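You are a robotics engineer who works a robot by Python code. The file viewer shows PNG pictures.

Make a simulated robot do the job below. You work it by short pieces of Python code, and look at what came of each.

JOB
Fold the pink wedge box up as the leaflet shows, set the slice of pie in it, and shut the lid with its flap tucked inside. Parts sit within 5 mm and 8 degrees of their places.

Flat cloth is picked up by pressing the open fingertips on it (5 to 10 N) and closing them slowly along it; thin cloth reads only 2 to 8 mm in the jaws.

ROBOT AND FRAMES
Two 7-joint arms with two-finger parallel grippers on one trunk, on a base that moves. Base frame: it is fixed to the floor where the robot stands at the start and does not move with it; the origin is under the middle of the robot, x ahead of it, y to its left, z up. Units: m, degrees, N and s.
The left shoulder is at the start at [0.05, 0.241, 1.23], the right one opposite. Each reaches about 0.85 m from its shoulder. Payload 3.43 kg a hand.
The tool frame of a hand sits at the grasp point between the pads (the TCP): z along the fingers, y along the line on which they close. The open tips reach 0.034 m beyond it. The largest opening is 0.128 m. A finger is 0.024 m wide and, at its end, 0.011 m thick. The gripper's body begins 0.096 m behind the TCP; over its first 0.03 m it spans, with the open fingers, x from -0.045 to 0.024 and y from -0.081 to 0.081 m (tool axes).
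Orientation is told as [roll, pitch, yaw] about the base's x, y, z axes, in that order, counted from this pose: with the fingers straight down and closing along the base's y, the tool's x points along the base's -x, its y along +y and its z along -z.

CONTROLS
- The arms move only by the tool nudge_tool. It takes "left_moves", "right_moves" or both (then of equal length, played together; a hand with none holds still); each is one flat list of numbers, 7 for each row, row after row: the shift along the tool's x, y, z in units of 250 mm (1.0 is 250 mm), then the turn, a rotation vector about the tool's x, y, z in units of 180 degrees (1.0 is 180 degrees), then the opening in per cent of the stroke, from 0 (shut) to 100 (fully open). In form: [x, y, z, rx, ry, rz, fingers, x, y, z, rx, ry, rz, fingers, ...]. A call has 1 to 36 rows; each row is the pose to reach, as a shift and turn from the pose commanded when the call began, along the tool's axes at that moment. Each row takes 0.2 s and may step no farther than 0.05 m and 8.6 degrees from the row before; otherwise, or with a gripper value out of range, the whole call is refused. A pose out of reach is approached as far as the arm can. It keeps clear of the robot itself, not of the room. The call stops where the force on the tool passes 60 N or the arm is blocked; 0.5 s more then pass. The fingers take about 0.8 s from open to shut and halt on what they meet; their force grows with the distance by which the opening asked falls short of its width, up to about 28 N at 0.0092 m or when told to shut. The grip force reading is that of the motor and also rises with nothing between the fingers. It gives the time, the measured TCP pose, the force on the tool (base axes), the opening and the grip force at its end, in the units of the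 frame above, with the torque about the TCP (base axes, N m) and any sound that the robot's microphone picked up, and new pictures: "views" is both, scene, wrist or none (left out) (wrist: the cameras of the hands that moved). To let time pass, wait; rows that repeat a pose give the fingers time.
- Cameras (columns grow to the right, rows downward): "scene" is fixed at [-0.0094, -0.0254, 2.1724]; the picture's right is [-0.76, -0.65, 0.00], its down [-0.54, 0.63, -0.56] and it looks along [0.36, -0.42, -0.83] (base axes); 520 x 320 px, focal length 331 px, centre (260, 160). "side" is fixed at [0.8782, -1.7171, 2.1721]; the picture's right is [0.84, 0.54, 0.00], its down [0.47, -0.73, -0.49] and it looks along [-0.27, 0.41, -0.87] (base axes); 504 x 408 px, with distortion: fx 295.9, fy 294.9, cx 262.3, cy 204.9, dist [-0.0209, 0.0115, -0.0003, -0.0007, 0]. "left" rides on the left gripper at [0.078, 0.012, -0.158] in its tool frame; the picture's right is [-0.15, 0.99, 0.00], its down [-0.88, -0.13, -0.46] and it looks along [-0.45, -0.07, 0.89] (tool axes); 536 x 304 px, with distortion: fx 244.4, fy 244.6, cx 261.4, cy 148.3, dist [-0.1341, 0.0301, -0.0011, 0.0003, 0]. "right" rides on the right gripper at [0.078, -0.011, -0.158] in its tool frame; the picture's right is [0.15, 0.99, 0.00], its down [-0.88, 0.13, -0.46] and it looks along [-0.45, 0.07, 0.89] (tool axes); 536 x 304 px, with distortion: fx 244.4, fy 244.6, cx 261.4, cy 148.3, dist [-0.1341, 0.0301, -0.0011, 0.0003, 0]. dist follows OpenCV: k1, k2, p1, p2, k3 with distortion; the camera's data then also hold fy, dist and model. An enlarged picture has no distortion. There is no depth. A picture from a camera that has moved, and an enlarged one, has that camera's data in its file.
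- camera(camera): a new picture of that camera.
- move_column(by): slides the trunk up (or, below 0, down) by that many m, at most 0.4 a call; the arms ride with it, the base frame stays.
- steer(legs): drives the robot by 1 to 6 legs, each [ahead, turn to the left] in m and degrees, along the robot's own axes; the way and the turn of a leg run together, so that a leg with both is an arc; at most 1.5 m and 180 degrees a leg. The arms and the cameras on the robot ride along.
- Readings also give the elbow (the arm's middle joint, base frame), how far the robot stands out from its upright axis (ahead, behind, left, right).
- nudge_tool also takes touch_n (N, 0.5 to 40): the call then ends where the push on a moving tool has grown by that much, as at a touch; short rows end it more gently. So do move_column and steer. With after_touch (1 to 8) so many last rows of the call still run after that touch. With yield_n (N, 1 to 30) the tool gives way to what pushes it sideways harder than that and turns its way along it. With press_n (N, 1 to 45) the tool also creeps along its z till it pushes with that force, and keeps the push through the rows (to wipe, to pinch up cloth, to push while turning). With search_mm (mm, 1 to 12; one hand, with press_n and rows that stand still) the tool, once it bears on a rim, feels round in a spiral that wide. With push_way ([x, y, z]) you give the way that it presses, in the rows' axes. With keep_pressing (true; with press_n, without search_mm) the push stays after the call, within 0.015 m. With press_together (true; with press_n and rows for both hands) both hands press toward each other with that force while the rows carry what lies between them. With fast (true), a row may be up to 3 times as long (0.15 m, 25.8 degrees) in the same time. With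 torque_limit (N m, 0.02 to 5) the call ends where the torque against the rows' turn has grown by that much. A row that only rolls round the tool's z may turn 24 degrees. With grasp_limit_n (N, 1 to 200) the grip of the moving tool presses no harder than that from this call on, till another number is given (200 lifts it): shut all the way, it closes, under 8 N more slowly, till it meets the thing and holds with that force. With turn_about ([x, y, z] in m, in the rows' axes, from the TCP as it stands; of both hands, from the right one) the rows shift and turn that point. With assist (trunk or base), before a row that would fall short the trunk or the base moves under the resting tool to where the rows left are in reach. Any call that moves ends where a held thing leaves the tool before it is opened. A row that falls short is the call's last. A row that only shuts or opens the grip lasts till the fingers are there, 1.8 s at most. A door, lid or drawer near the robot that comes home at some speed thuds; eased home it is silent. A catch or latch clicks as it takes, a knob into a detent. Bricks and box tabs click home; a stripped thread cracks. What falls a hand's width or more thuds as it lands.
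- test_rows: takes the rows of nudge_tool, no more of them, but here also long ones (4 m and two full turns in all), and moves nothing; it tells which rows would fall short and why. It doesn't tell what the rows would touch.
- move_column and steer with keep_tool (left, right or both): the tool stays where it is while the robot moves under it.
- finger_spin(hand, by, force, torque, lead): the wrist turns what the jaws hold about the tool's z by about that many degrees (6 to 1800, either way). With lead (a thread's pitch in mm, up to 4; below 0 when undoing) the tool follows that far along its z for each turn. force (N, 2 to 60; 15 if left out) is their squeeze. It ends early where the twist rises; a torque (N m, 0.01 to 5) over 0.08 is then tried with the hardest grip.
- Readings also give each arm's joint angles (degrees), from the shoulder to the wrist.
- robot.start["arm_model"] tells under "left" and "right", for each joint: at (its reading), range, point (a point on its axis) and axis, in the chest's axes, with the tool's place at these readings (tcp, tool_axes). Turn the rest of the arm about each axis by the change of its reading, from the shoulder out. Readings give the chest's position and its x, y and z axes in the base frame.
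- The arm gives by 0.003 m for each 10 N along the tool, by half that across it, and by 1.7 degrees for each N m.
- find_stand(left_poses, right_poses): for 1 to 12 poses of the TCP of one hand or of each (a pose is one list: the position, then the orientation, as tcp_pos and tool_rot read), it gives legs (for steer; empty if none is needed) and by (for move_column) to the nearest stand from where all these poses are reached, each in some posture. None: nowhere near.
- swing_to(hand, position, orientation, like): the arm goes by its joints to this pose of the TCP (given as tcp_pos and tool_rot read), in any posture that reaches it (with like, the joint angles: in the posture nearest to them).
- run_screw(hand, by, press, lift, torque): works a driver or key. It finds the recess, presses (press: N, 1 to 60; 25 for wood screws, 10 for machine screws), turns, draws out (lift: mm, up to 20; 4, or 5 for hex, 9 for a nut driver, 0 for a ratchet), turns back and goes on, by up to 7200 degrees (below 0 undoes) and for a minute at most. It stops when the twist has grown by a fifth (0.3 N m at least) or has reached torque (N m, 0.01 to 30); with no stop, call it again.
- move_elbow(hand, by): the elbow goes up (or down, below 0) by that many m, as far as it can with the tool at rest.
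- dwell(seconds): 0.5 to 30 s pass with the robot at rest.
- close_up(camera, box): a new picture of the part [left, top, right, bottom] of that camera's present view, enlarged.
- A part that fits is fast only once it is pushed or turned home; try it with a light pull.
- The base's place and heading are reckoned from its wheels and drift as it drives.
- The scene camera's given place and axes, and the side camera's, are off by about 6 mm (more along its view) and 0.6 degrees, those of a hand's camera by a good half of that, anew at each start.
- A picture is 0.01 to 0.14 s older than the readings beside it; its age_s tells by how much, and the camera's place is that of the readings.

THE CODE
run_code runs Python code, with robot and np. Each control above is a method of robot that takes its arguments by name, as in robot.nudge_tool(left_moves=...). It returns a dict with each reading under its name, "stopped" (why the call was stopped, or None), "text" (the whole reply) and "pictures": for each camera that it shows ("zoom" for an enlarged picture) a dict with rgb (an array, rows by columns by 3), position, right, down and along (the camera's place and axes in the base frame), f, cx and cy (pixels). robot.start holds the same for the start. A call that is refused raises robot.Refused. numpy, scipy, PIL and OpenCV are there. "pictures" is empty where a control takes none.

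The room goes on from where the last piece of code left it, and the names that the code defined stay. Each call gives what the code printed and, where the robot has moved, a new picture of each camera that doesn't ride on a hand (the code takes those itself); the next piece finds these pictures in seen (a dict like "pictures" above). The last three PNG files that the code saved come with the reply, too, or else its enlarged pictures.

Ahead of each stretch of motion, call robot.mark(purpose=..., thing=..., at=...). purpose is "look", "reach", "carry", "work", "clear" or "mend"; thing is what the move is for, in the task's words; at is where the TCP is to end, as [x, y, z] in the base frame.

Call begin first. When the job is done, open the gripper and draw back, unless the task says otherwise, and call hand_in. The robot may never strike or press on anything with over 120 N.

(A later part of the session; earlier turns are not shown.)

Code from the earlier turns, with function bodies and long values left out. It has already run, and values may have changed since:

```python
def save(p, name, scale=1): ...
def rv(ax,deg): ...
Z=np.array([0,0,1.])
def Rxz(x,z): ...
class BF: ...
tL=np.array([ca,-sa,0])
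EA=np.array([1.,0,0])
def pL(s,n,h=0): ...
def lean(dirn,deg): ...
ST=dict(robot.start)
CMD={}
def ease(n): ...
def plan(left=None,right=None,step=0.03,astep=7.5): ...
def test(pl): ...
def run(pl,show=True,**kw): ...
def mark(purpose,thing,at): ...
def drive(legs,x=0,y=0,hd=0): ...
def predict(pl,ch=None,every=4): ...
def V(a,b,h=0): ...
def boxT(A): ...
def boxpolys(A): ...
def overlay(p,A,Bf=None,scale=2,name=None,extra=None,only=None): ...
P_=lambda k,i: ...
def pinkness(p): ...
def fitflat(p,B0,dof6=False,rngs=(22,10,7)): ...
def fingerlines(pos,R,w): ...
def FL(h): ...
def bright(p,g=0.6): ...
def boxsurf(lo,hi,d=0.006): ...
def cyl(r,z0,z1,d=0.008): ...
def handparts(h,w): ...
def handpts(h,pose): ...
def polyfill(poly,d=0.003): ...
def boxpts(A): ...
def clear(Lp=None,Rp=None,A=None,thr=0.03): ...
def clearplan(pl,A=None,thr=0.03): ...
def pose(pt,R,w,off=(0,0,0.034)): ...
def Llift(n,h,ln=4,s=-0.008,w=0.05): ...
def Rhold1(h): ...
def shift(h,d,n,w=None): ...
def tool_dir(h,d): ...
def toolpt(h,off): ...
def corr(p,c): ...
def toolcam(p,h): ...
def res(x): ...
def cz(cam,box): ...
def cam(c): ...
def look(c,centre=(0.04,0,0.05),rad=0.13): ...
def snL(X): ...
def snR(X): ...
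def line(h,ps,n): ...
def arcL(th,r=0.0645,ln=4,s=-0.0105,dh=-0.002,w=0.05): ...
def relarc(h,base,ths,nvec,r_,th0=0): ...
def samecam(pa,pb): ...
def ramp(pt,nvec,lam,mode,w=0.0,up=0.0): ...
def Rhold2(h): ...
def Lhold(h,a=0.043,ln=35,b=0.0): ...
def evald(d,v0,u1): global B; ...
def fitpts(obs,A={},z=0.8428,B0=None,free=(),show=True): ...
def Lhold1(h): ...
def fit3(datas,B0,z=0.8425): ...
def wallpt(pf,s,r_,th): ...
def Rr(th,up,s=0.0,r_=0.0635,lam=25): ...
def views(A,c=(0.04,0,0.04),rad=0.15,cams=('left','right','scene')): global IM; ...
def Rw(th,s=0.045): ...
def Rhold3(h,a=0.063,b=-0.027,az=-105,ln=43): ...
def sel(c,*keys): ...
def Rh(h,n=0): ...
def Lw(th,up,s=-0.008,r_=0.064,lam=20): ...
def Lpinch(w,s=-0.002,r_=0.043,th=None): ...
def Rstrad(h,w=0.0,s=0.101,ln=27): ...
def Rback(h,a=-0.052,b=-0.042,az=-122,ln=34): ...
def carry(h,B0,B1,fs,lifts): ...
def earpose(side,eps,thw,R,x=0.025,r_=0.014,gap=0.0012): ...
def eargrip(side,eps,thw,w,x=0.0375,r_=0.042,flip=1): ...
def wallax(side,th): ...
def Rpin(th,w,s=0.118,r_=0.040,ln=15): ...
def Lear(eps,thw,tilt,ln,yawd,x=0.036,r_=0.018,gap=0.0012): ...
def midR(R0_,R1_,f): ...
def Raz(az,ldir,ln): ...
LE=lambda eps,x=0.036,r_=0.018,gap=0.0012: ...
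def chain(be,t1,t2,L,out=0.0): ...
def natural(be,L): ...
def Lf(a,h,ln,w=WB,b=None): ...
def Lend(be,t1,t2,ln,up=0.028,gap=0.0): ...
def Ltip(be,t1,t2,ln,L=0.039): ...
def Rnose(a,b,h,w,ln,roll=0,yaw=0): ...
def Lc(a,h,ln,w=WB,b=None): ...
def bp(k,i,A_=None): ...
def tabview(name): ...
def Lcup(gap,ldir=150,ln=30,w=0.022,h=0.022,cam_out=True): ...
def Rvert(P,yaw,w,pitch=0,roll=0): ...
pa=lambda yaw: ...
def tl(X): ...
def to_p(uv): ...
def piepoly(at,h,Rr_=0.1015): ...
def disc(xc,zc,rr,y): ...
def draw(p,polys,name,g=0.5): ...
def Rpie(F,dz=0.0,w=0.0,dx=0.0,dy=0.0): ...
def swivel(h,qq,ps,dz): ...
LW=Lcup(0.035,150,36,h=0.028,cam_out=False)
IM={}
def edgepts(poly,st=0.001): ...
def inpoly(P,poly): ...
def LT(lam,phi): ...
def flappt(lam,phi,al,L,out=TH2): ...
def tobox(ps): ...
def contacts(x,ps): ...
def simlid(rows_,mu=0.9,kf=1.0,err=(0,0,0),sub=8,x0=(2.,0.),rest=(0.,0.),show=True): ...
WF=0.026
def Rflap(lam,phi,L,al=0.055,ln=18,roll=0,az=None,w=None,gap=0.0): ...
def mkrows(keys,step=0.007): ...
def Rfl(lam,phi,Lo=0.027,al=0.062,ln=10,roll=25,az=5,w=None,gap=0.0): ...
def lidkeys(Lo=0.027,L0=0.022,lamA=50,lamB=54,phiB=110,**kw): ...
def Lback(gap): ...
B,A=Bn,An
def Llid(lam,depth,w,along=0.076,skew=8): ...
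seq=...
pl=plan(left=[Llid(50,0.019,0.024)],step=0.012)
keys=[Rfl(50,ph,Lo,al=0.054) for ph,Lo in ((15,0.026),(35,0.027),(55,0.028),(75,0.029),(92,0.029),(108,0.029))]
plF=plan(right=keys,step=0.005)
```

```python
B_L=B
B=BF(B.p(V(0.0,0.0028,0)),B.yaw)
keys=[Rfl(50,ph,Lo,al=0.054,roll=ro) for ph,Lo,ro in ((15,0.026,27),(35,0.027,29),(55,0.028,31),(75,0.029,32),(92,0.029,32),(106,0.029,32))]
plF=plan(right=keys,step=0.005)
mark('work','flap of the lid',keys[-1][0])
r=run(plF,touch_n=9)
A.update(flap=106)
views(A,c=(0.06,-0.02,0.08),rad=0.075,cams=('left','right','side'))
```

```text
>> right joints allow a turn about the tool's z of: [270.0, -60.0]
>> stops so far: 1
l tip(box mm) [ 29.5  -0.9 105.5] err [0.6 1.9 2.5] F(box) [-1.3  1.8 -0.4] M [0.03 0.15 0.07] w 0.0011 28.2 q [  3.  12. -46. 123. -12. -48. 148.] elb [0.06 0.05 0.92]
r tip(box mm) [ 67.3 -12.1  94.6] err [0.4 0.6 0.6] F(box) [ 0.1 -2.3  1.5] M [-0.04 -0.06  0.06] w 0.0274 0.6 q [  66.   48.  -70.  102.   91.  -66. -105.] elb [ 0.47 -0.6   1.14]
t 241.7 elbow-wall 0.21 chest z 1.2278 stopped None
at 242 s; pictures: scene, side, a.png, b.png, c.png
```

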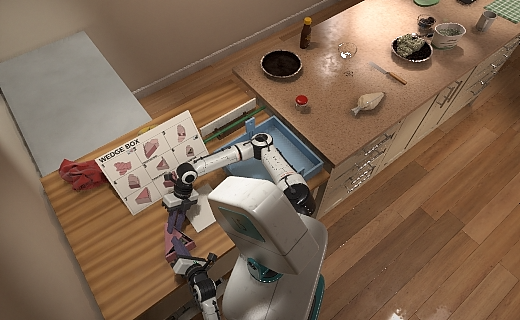

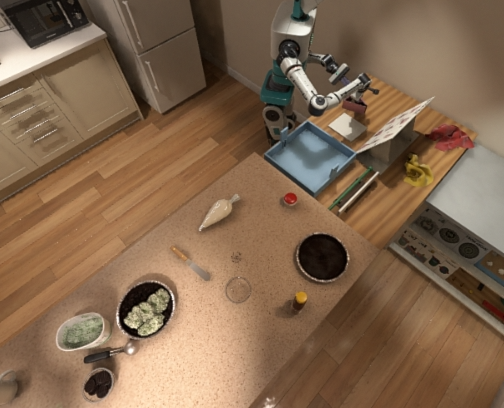

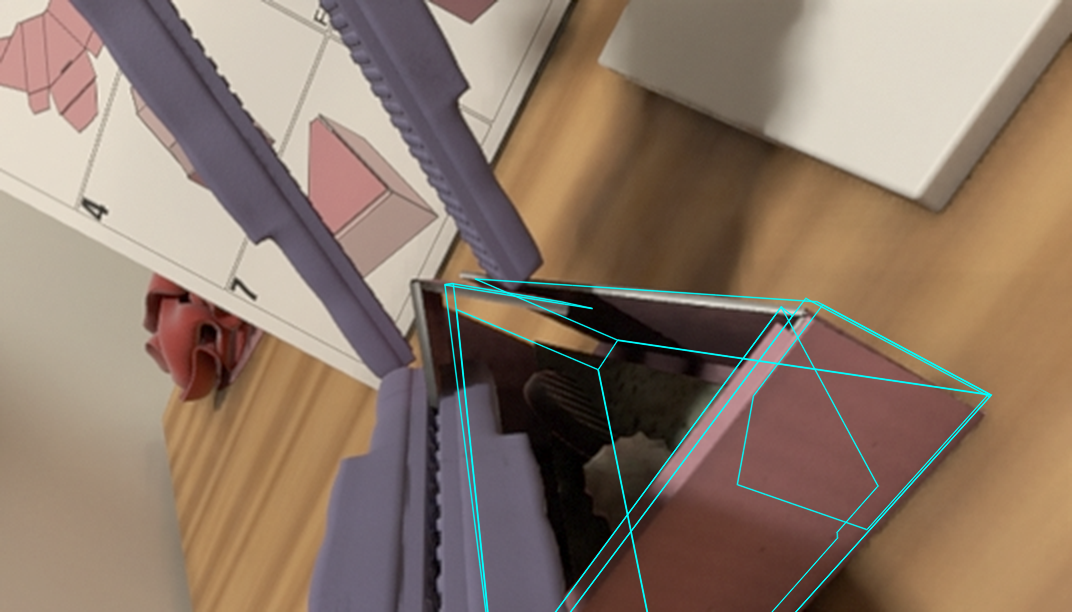

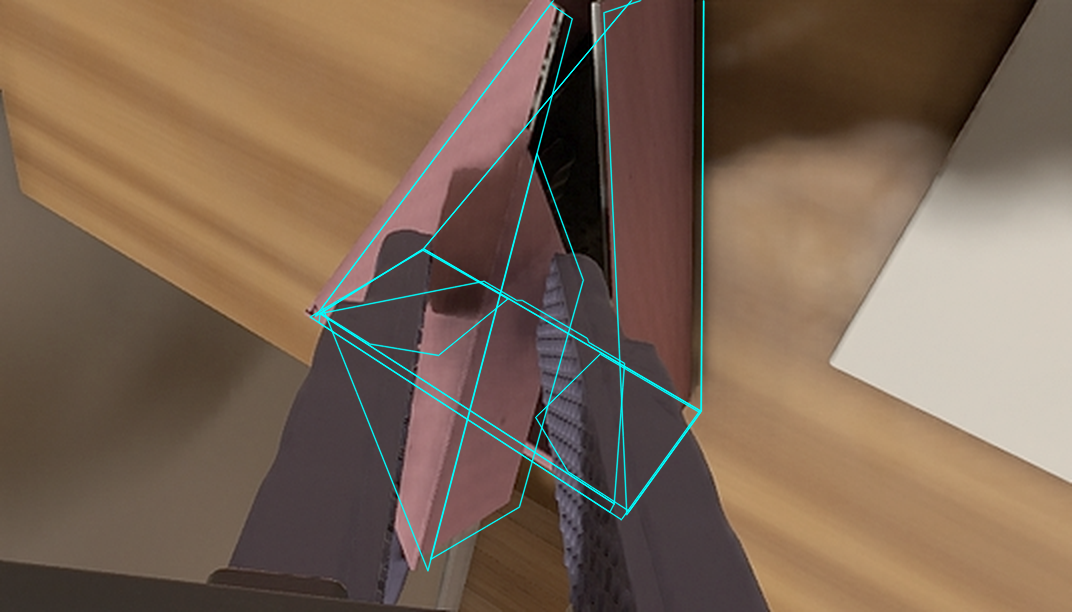

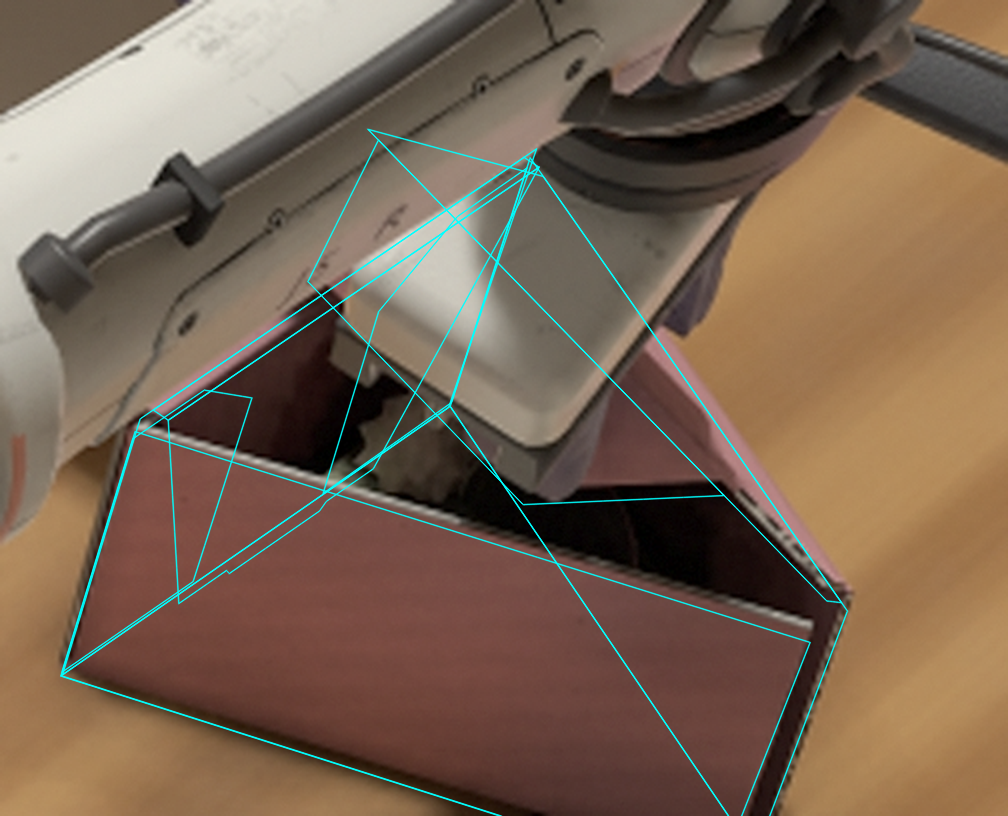

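```python
def hinge(ps,deg,dz=0.0):
    H=B.p(pL(0.07,0,0.0635)); Q=rv(B.d(tL),deg); return (H+Q@(ps[0]-H)+dz*Z,Q@ps[1],ps[2])
L0_,R0h=CMD['left'],CMD['right']
print(np.round(1000*B.inv(hinge(L0_,15)[0]+0.034*hinge(L0_,15)[1][:,2])))
fs=ease(7); pl={'left':[hinge(L0_,15*s,-0.001*s) for s in fs],'right':[hinge(R0h,15*s,-0.001*s) for s in fs]}
clearplan(pl,[dict(A,lid=50+15*s) for s in fs],0.02); predict(pl,every=7)
mark('work','lid and flap of the box',pl['right'][-1][0])
r=run(pl,touch_n=6)
A.update(lid=65)
views(A,c=(0.06,-0.02,0.07),rad=0.075,cams=('left','right','side'))
save(bright(IM['left'],0.55),'a.png',2); save(bright(IM['right'],0.55),'b.png',2)
```

```text
[ 26. -11.  89.]
{'Lf+-lid': (0, 0), 'Lf+-flap': (13, 0), 'Lf--lid': (0, 0), 'Lf--flap': (16, 0), 'Rf+-wR': (1, 6), 'Rf+-lid': (11, 0), 'Rf+-flap': (0, 0), 'Rf--lid': (5, 4), 'Rf--flap': (12, 2), 'Lf+-back': (12, 6), 'Lf+-top': (11, 6), 'Lf+-in': (11, 6)}
left 6 [ -4.  12. -48. 118. -30. -36. 146.] [0.025 0.036 0.921] wall 0.230 err 0.0002
right 6 [  55.   57.  -69.  112.   84.  -46. -110.] [ 0.441 -0.646  1.129] wall 0.813 err 0.0001
>> left joints allow a turn about the tool's z of: [360.0, 0.0]
>> right joints allow a turn about the tool's z of: [280.0, -60.0]
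>> stops so far: 1
l tip(box mm) [ 25.5 -10.9  89.9] err [-0.4 -0.2  2. ] F(box) [0.1 2.4 1.2] M [-0.01  0.02  0.11] w 0.0011 27.8 q [ -2.  13. -51. 118. -33. -38. 151.] elb [0.03 0.04 0.92]
r tip(box mm) [ 64.3 -18.8  79.9] err [-0.3 -0.1 -1.2] F(box) [ 0.  -2.7  0.4] M [-0.04 -0.02 -0.01] w 0.0274 0.7 q [  55.   57.  -68.  111.   85.  -46. -111.] elb [ 0.44 -0.65  1.12]
t 243.6 elbow-wall 0.221 chest z 1.228 stopped None
at 244 s; pictures: scene, side, c.png, a.png, b.png
```

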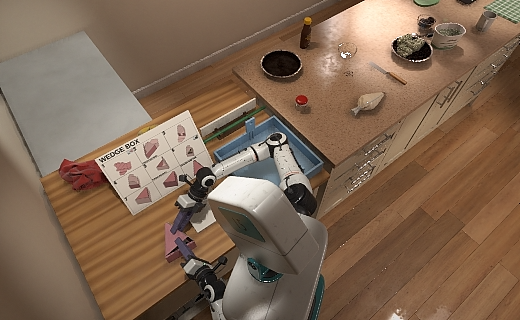

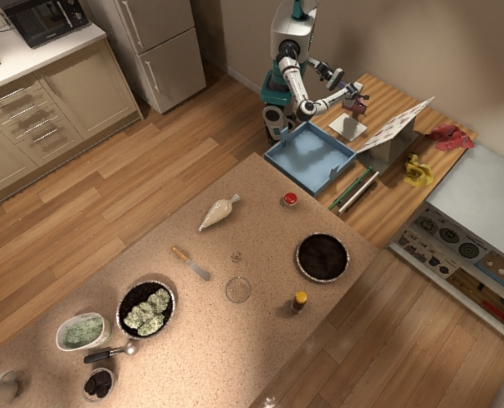

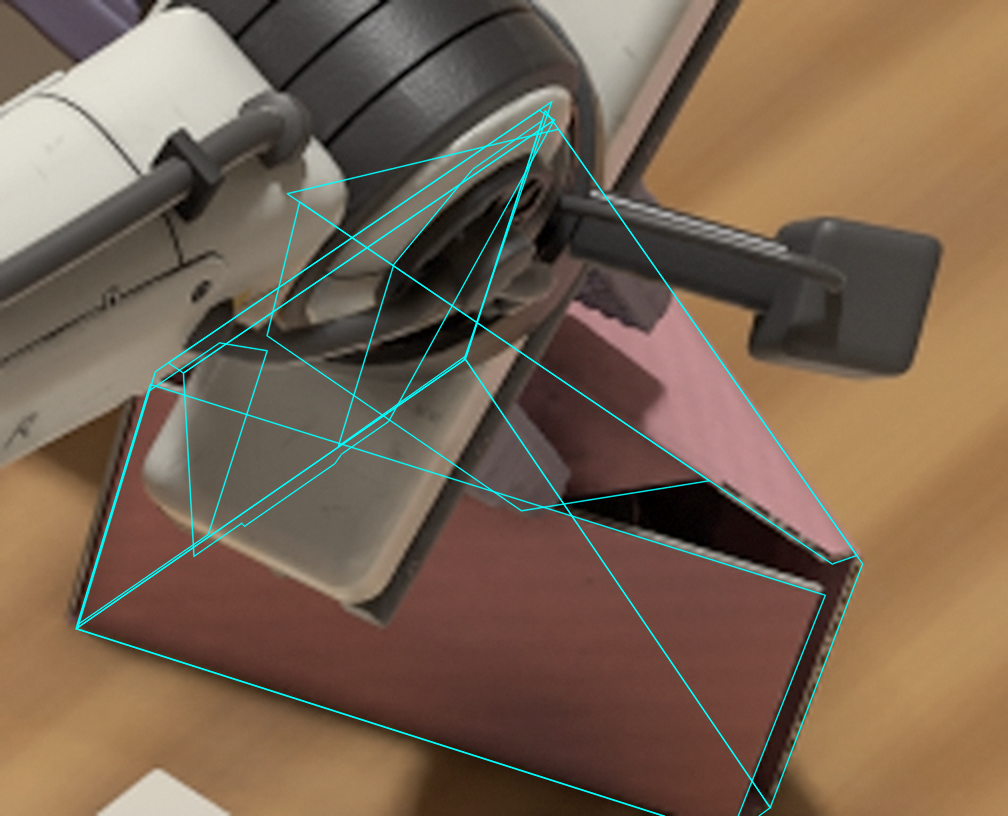

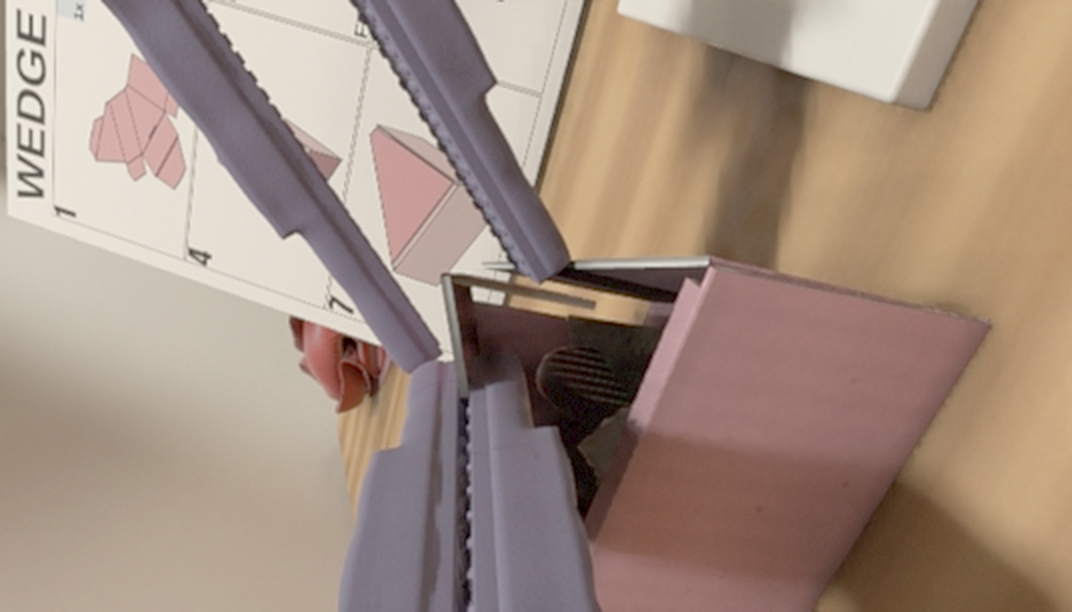

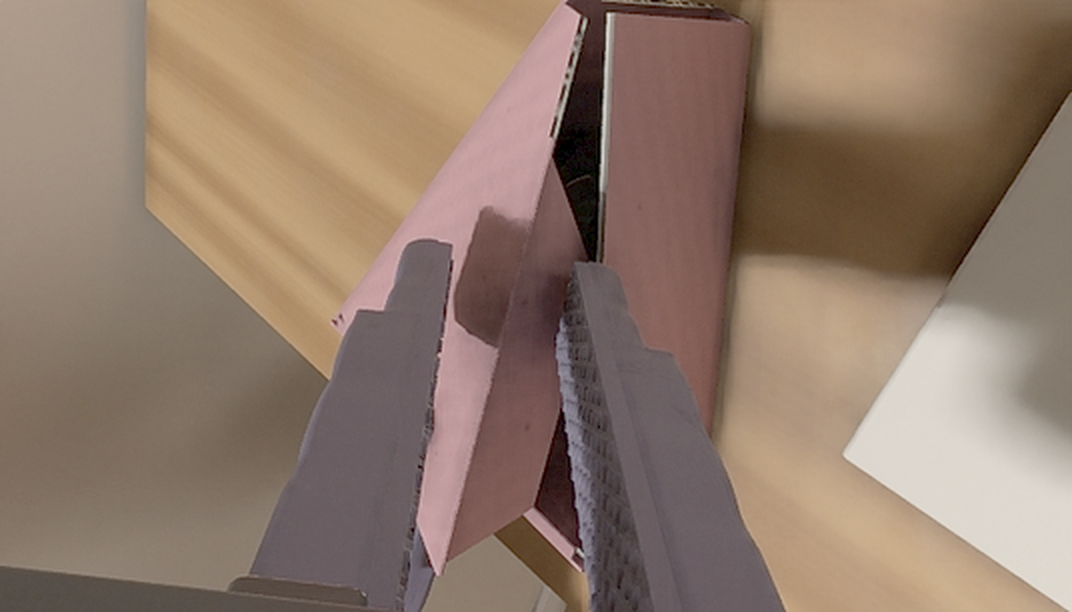

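```python
def Rtop(lam,gap=0.0,al=0.052,Lx=-0.010,roll=28,ln=6,az=20):
    T_=LT(lam,0)['lid']; m=-T_[0][:,2]; d=rv(Z,az)@EA; R=Rxz(d,rv(d,roll)@lean(d,ln))
    vs=np.array([[sx*0.012,-WF/2-yy,0.034] for sx in (1,-1) for yy in (0,0.0098)]); ref=V(-0.012,-WF/2,0.034)
    return pose(flappt(lam,0,al,Lx)+m*(gap-(((vs-ref)@R.T)@m).min()),R,WF,ref)
L1_,R1_=CMD['left'],CMD['right']; tg=Rtop(72,0.002)
mid=(R1_[0]*0.55+tg[0]*0.45+0.005*Z,midR(R1_[1],tg[1],0.4),WF)
plR=plan(right=[mid,tg],step=0.006,astep=4)['right']; n=len(plR); fs=np.minimum(1,ease(n)*1.4)
pl={'left':[hinge(L1_,7*s,0.0005*s) for s in fs],'right':plR}
for i in range(n): print(i,np.round(1000*B.inv(plR[i][0]+plR[i][1]@V(-0.012,WF/2,0.034))),clear(pl['left'][i],plR[i],dict(A,lid=65+7*fs[i],flap=95),0.012))
predict(pl,every=n); test(pl)
```

```text
0 [ 55. -31.  73.] {'Lf+-lid': 1, 'Lf+-back': 11, 'Lf+-top': 11, 'Lf+-in': 11, 'Lf--lid': 1, 'Rf+-wR': 2, 'Rf+-lid': 11, 'Rf+-flap': 1, 'Rf--lid': 6}
1 [ 56. -32.  75.] {'Lf+-lid': 1, 'Lf+-back': 10, 'Lf+-top': 9, 'Lf+-in': 9, 'Lf--lid': 1, 'Rf+-wR': 5, 'Rf+-lid': 9, 'Rf+-flap': 0, 'Rf--lid': 8}
2 [ 57. -34.  77.] {'Lf+-lid': 1, 'Lf+-back': 9, 'Lf+-top': 8, 'Lf+-in': 8, 'Lf--lid': 1, 'Rf+-wR': 8, 'Rf+-lid': 8, 'Rf+-flap': 2, 'Rf--lid': 10}
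3 [ 58. -35.  77.] {'Lf+-lid': 1, 'Lf+-back': 7, 'Lf+-top': 6, 'Lf+-in': 6, 'Lf--lid': 1, 'Rf+-wR': 10, 'Rf+-lid': 8, 'Rf+-flap': 4, 'Rf--lid': 10}
4 [ 59. -37.  76.] {'Lf+-lid': 1, 'Lf+-back': 5, 'Lf+-top': 5, 'Lf+-in': 5, 'Lf--lid': 1, 'Rf+-wR': 11, 'Rf+-lid': 9, 'Rf+-flap': 6, 'Rf--lid': 10}
5 [ 60. -39.  75.] {'Lf+-lid': 1, 'Lf+-back': 5, 'Lf+-top': 4, 'Lf+-in': 4, 'Lf--lid': 1, 'Rf+-wR': 11, 'Rf+-lid': 10, 'Rf+-flap': 8, 'Rf--lid': 8}
6 [ 61. -41.  74.] {'Lf+-lid': 1, 'Lf+-back': 5, 'Lf+-top': 4, 'Lf+-in': 4, 'Lf--lid': 1, 'Rf+-wR': 10, 'Rf+-lid': 12, 'Rf+-flap': 9, 'Rf--lid': 6}
7 [ 61. -41.  73.] {'Lf+-lid': 1, 'Lf+-back': 5, 'Lf+-top': 4, 'Lf+-in': 4, 'Lf--lid': 1, 'Rf+-wR': 9, 'Rf+-flap': 10, 'Rf--lid': 4, 'Rf--flap': 11}
left 7 [ -5.  13. -50. 115. -43. -31. 152.] [0.018 0.036 0.922] wall 0.231 err 0.0001
right 7 [  67.   45.  -71.   97.   92.  -71. -119.] [ 0.484 -0.584  1.143] wall 0.743 err 0.0001
every row is in reach 8 rows
at 244 s; pictures: scene, side
```

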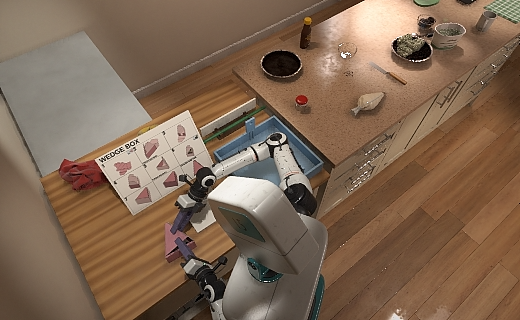

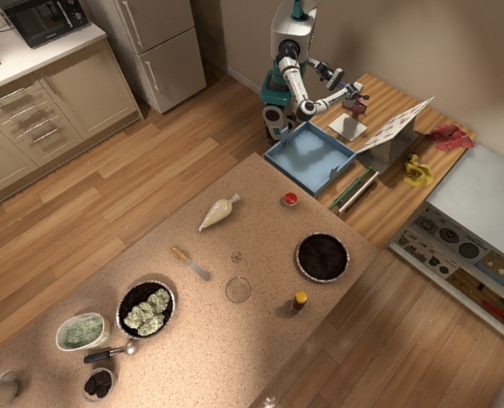

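```python
tg=Rtop(71,0.0015); plR=plan(right=[mid,tg],step=0.006,astep=4)['right']; n=len(plR); fs=np.minimum(1,ease(n)*1.4)
pl={'left':[hinge(L1_,6*s,0.0005*s) for s in fs],'right':plR}
r=run(pl)
A.update(lid=71,flap=92)
views(A,c=(0.06,-0.02,0.065),rad=0.085,cams=('left','right','scene'))
save(bright(IM['left'],0.55),'a.png',2)
```

```text
>> left joints allow a turn about the tool's z of: [360.0, 0.0]
>> right joints allow a turn about the tool's z of: [290.0, -50.0]
>> stops so far: 1
l tip(box mm) [ 26.4 -13.   82.5] err [ 1.2 -0.6 -0.1] F(box) [-0.2 -0.2 -0.3] M [-0.04  0.06  0.01] w 0.0011 28.2 q [ -0.  15. -54. 115. -45. -36. 159.] elb [0.03 0.05 0.92]
r tip(box mm) [ 68.8 -25.5  78.3] err [0.8 0.2 0. ] F(box) [-0.3  0.6 -0.1] M [ 0.01  0.01 -0.01] w 0.0271 0.0 q [  67.   45.  -71.   97.   93.  -72. -120.] elb [ 0.48 -0.58  1.14]
t 245.5 elbow-wall 0.21 chest z 1.2279 stopped None
at 246 s; pictures: scene, side, b.png, c.png, a.png
```

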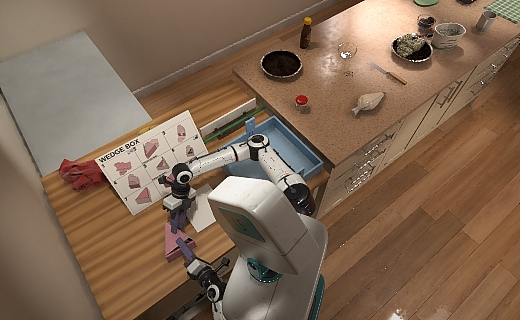

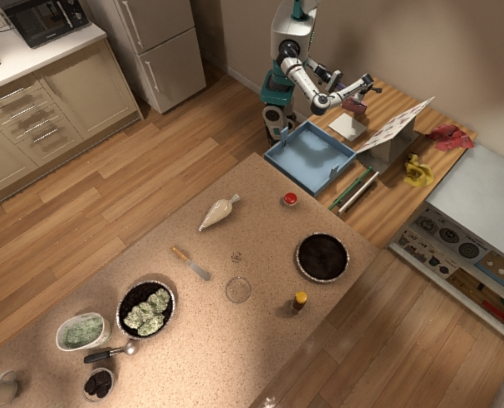

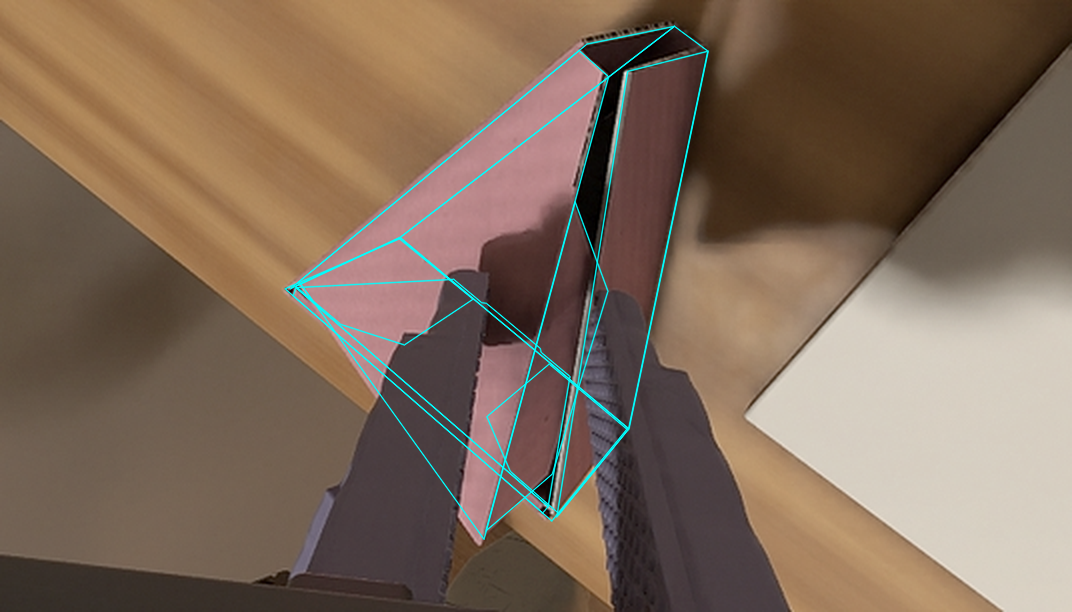

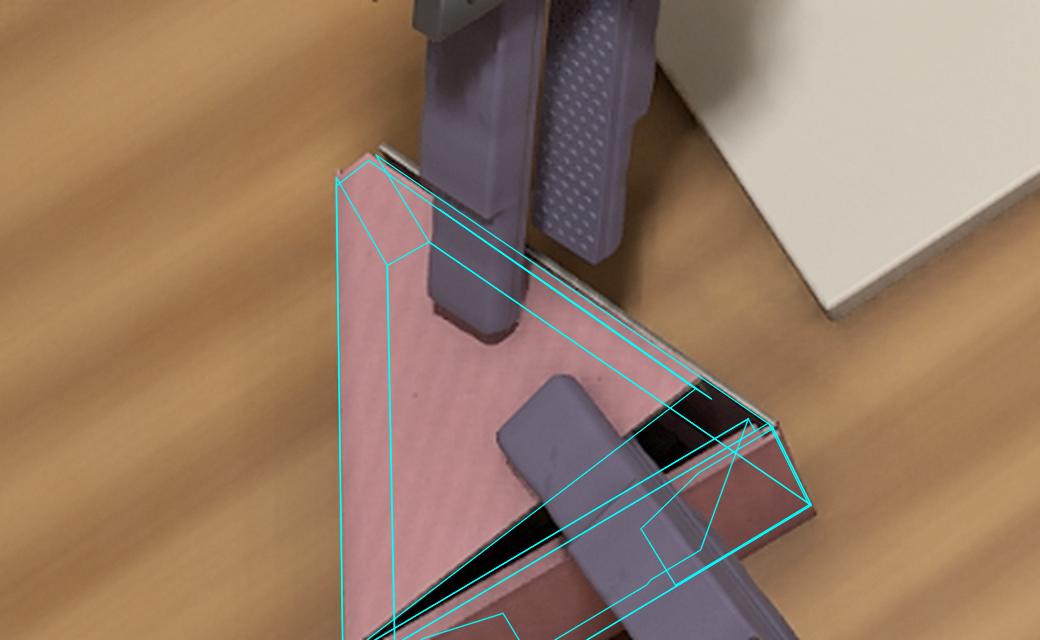

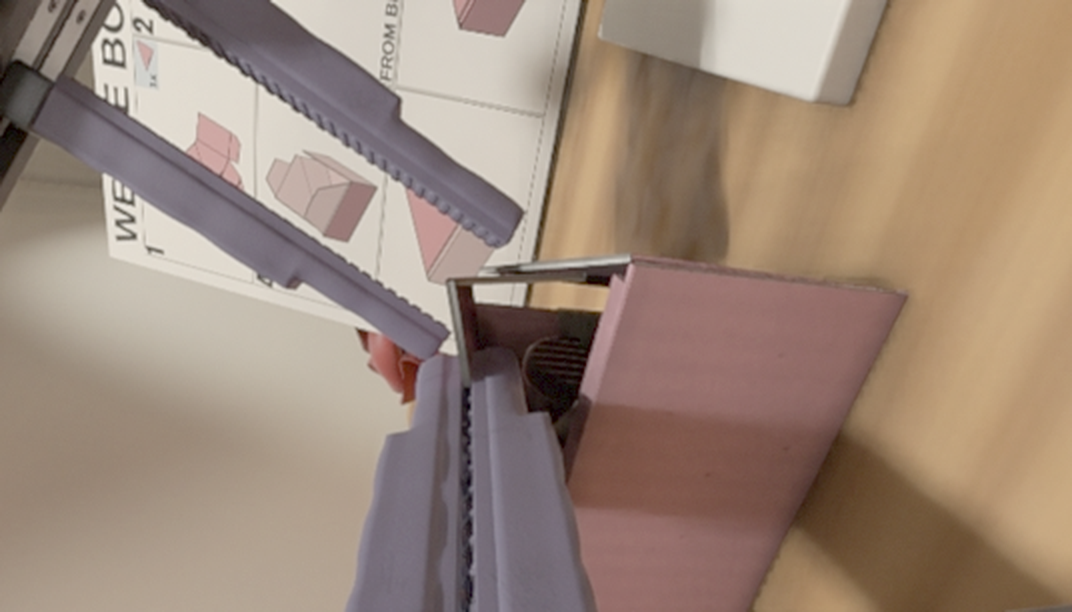

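```python
Lp,LR,_=CMD['left']; Lo_=(Lp+0.001*Z,LR,0.009)
LRb=B.R.T@LR; Lend_=pose(V(-0.045,0.075,0.115),midR(LRb,B.R.T@LW[1],0.45),0.03)
sv=CMD['left']; CMD['left']=Lo_
plL=plan(left=[(Lo_[0]-0.022*LR[:,2],LR,0.009),(Lo_[0]-0.034*LR[:,2]+B.d(V(0,0.012,0.008)),midR(LR,Lend_[1],0.15),0.009),Lend_],step=0.012,astep=5)['left']; CMD['left']=sv
for i,ps in enumerate(plL): print(i,np.round(1000*B.inv(ps[0]+0.034*ps[1][:,2])),clear(ps,None,A,0.015))
test({'left':[Lo_]+plL}); predict({'left':plL})
```

```text
0 [ 20. -14.  84.] {'Lf+-lid': 5, 'Lf+-back': 2, 'Lf+-top': 2, 'Lf+-in': 2, 'Lf--lid': 4}
1 [ 12. -16.  85.] {'Lf+-lid': 5, 'Lf+-back': 2, 'Lf+-top': 1, 'Lf+-in': 1, 'Lf--lid': 4}
2 [  3. -15.  87.] {'Lf+-lid': 4, 'Lf+-back': 3, 'Lf+-top': 3, 'Lf+-in': 6, 'Lf--lid': 6}
3 [ -5. -10.  92.] {'Lf+-lid': 10, 'Lf+-back': 12, 'Lf+-top': 12, 'Lf--lid': 15}
4 [-11.  -2.  97.] {}
5 [-15.   6. 100.] {}
6 [-19.  14. 103.] {}
7 [-24.  23. 106.] {}
8 [-28.  32. 109.] {}
9 [-32.  42. 111.] {}
10 [-36.  52. 113.] {}
11 [-40.  63. 114.] {}
12 [-44.  71. 115.] {}
13 [-45.  75. 115.] {}
every row is in reach 15 rows
left 3 [ -2.  20. -55. 123. -39. -40. 156.] [0.017 0.079 0.932] wall 0.189 err 0.0000
left 7 [  5.  28. -52. 133. -15. -53. 152.] [0.039 0.128 0.949] wall 0.137 err 0.0000
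left 11 [ 13.  36. -45. 138.   9. -62. 152.] [0.059 0.176 0.979] wall 0.085 err 0.0000
left 13 [ 15.  38. -43. 138.  16. -63. 152.] [0.062 0.19  0.99 ] wall 0.071 err 0.0000
at 246 s; pictures: scene, side
```

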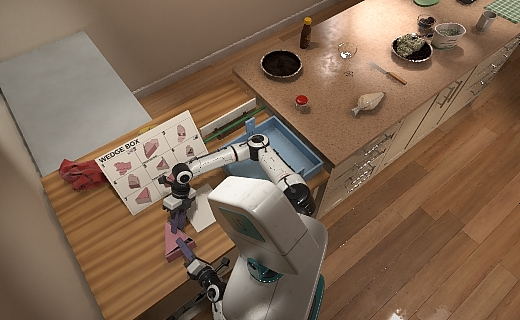

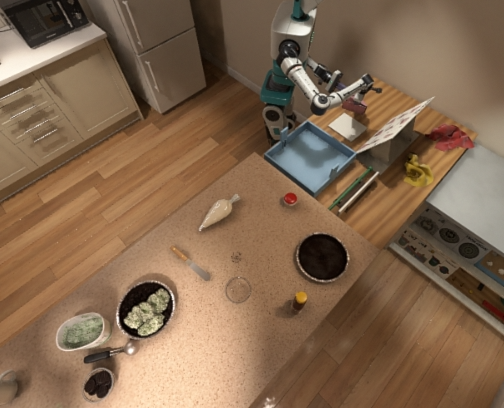

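```python
Lo_=(Lp+0.0018*Z,LR,0.008)
mark('clear','lid of the box',Lend_[0])
run({'left':[(Lp+0.0008*Z,LR,0.008),Lo_,Lo_]},show=False); print(ST['left_width'],ST['left_force'],ST['stopped'])
plL=plan(left=[(Lo_[0]-0.023*LR[:,2],LR,0.008),(Lo_[0]-0.035*LR[:,2]+B.d(V(0,0.011,0.007)),midR(LR,Lend_[1],0.15),0.008),Lend_],step=0.012,astep=5)
r=run(plL)
views(A,c=(0.06,-0.005,0.06),rad=0.095,cams=('left','right','scene'))
```

```text
0.0078 [0.5, 0.3, -0.8] None
>> left joints allow a turn about the tool's z of: [360.0, -60.0]
>> stops so far: 1
l tip(box mm) [-44.7  75.1 117.1] err [ 0.1 -0.4  1.9] F(box) [ 0.9 -1.1  0.2] M [-0.    0.01  0.02] w 0.0285 0.1 q [ 14.  36. -41. 138.  15. -64. 150.] elb [0.06 0.18 0.98]
r tip(box mm) [ 68.7 -25.6  78.2] err [ 0.7  0.1 -0.1] F(box) [ 0.2 -0.   0.1] M [ 0.02 -0.02  0.01] w 0.0271 0.0 q [  67.   45.  -71.   97.   93.  -72. -120.] elb [ 0.49 -0.58  1.14]
t 250.1 elbow-wall 0.083 chest z 1.2278 stopped None
at 250 s; pictures: scene, side, a.png, b.png, c.png
```

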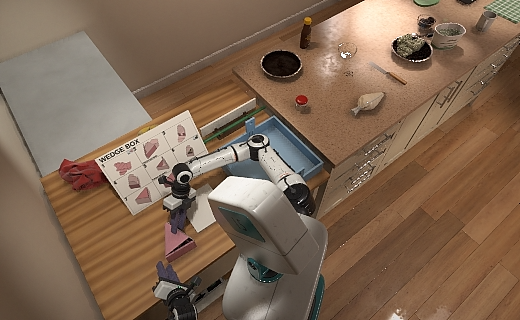

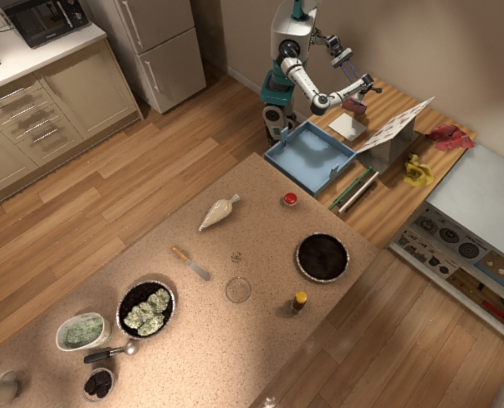

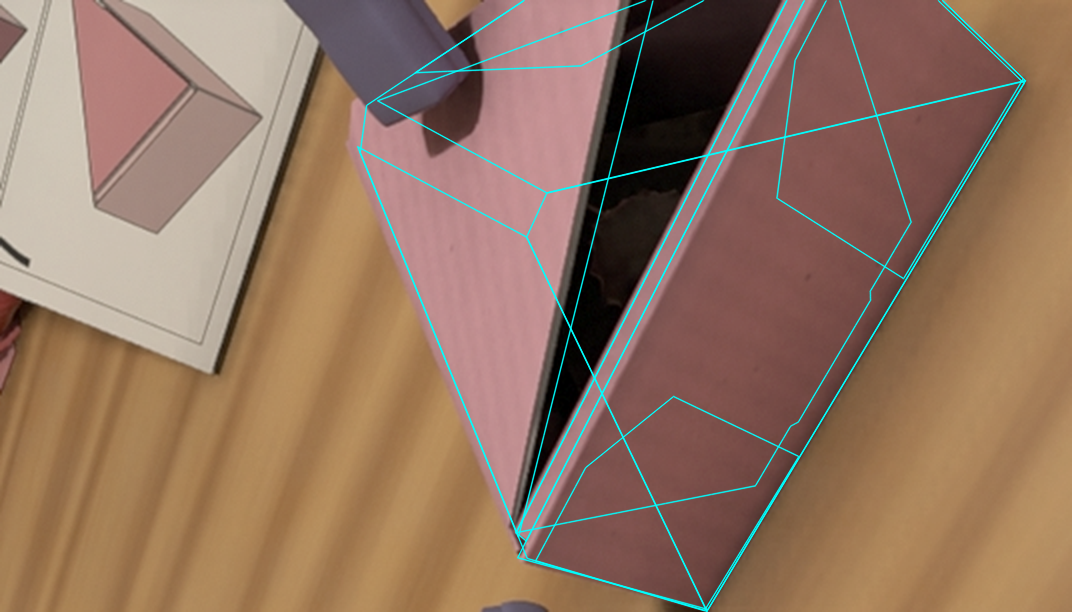

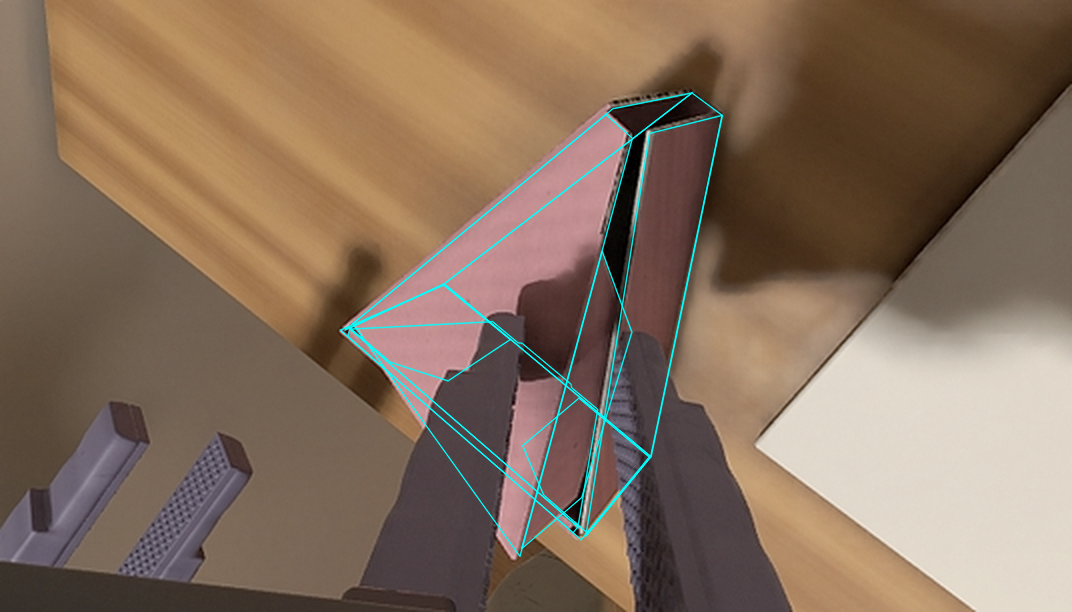

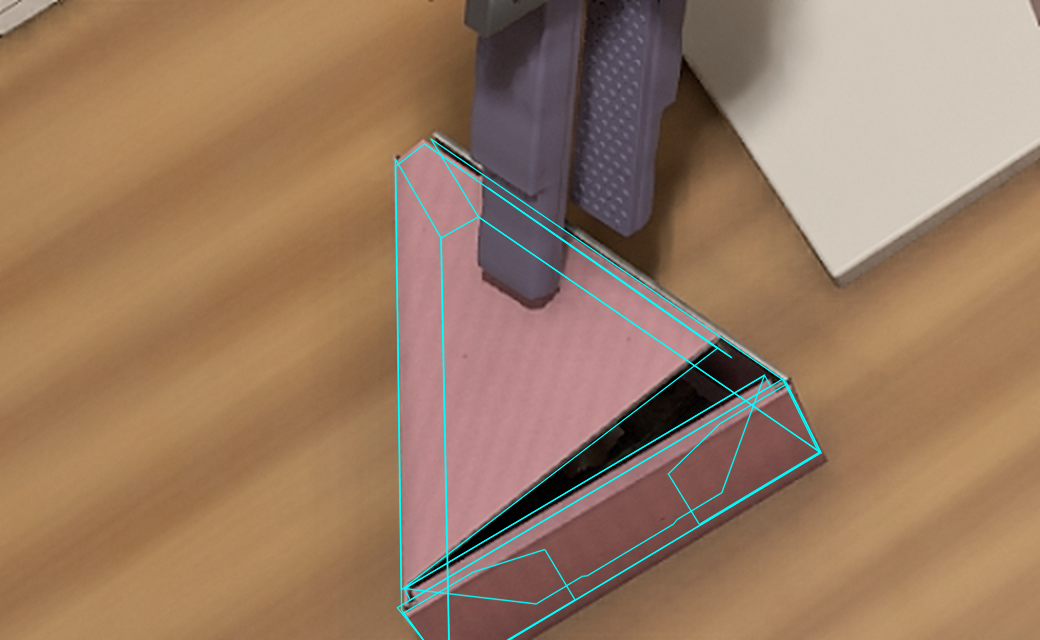

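```python
pl={'right':[Rtop(l) for l in (72,75,78.5,82,85,87.5,89.5,90.5)]}
mark('work','lid of the box',pl['right'][-1][0])
r=run(pl,touch_n=8)
A.update(lid=90,flap=88)
views(A,c=(0.06,-0.005,0.05),rad=0.095,cams=('left','right','scene'))
```

```text
>> right joints allow a turn about the tool's z of: [290.0, -50.0]
>> stops so far: 1
l tip(box mm) [-44.7  74.6 117.2] err [-0.  -0.9  2. ] F(box) [-0.3 -0.3 -0.2] M [ 0.02  0.03 -0.02] w 0.0285 0.2 q [ 14.  36. -42. 138.  15. -64. 150.] elb [0.06 0.18 0.98]
r tip(box mm) [ 64.9 -29.9  59.8] err [-1.6  0.  -0.1] F(box) [0.5 0.2 0.9] M [ 0.01  0.   -0.01] w 0.0271 0.0 q [  65.   45.  -72.   97.   92.  -70. -121.] elb [ 0.48 -0.58  1.14]
t 251.9 elbow-wall 0.083 chest z 1.2278 stopped None
at 252 s; pictures: scene, side, a.png, b.png, c.png
```

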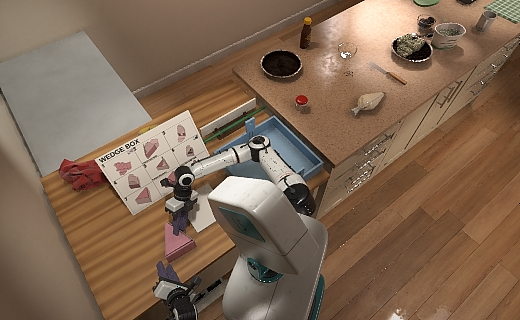

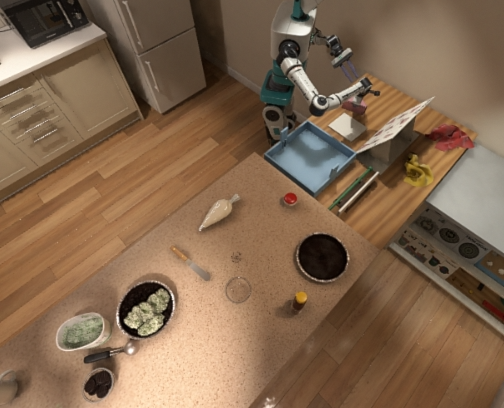

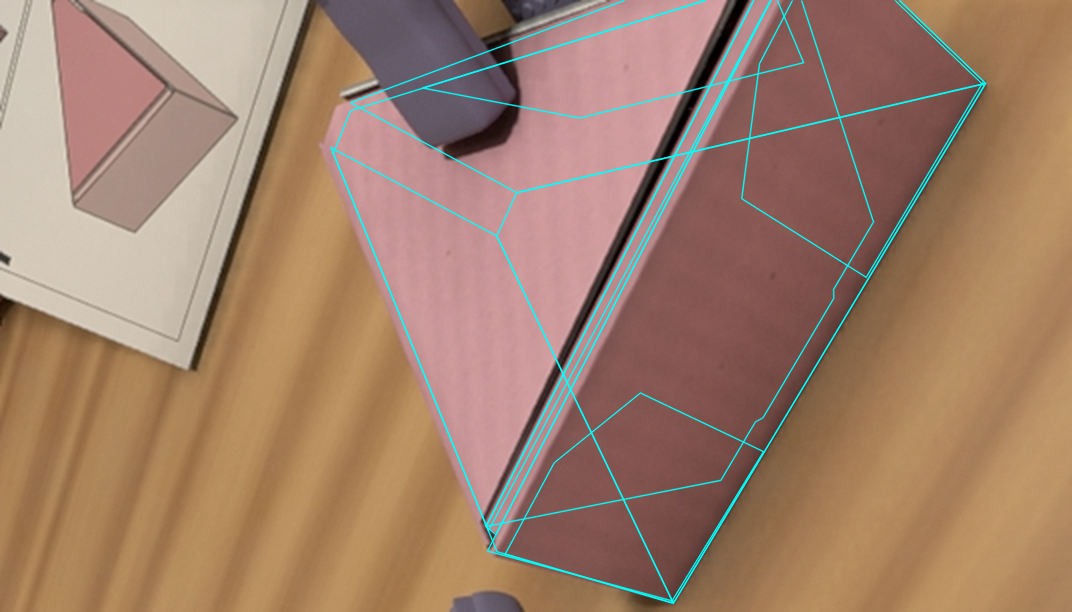

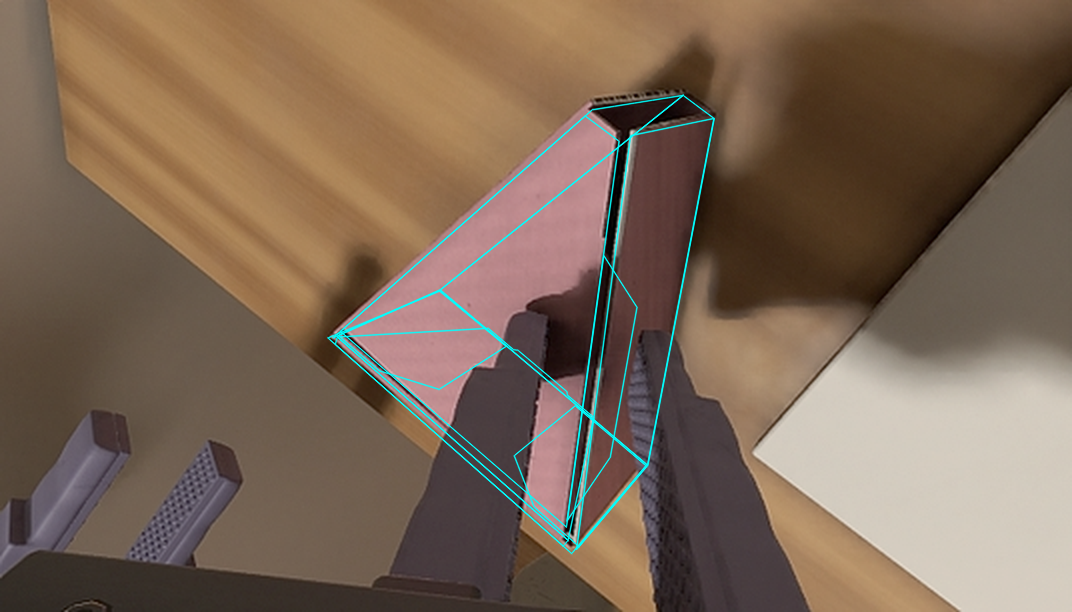

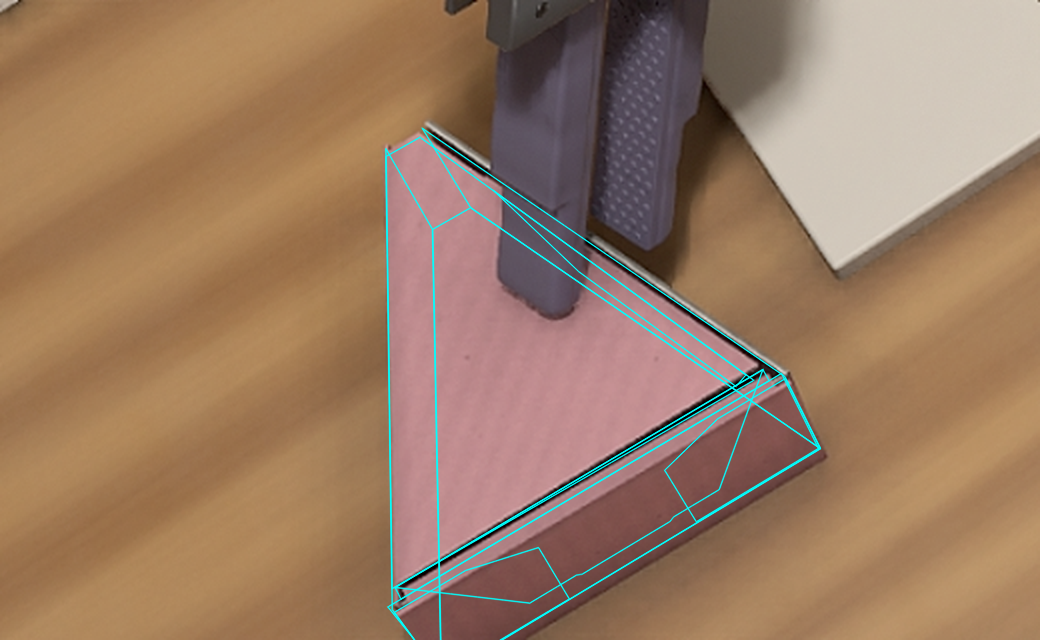

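```python
ZA=look('right',(0.008,-0.054,0.063),0.018); save(bright(ZA,0.6),'a.png',2)
ZB=look('scene',(0.008,-0.054,0.063),0.03); save(bright(ZB,0.6),'b.png',2)
ZC=look('side',(0.06,-0.02,0.045),0.08); save(bright(ZC,0.6),'c.png',2)
```

```text
at 252 s; pictures: a.png, b.png, c.png
```

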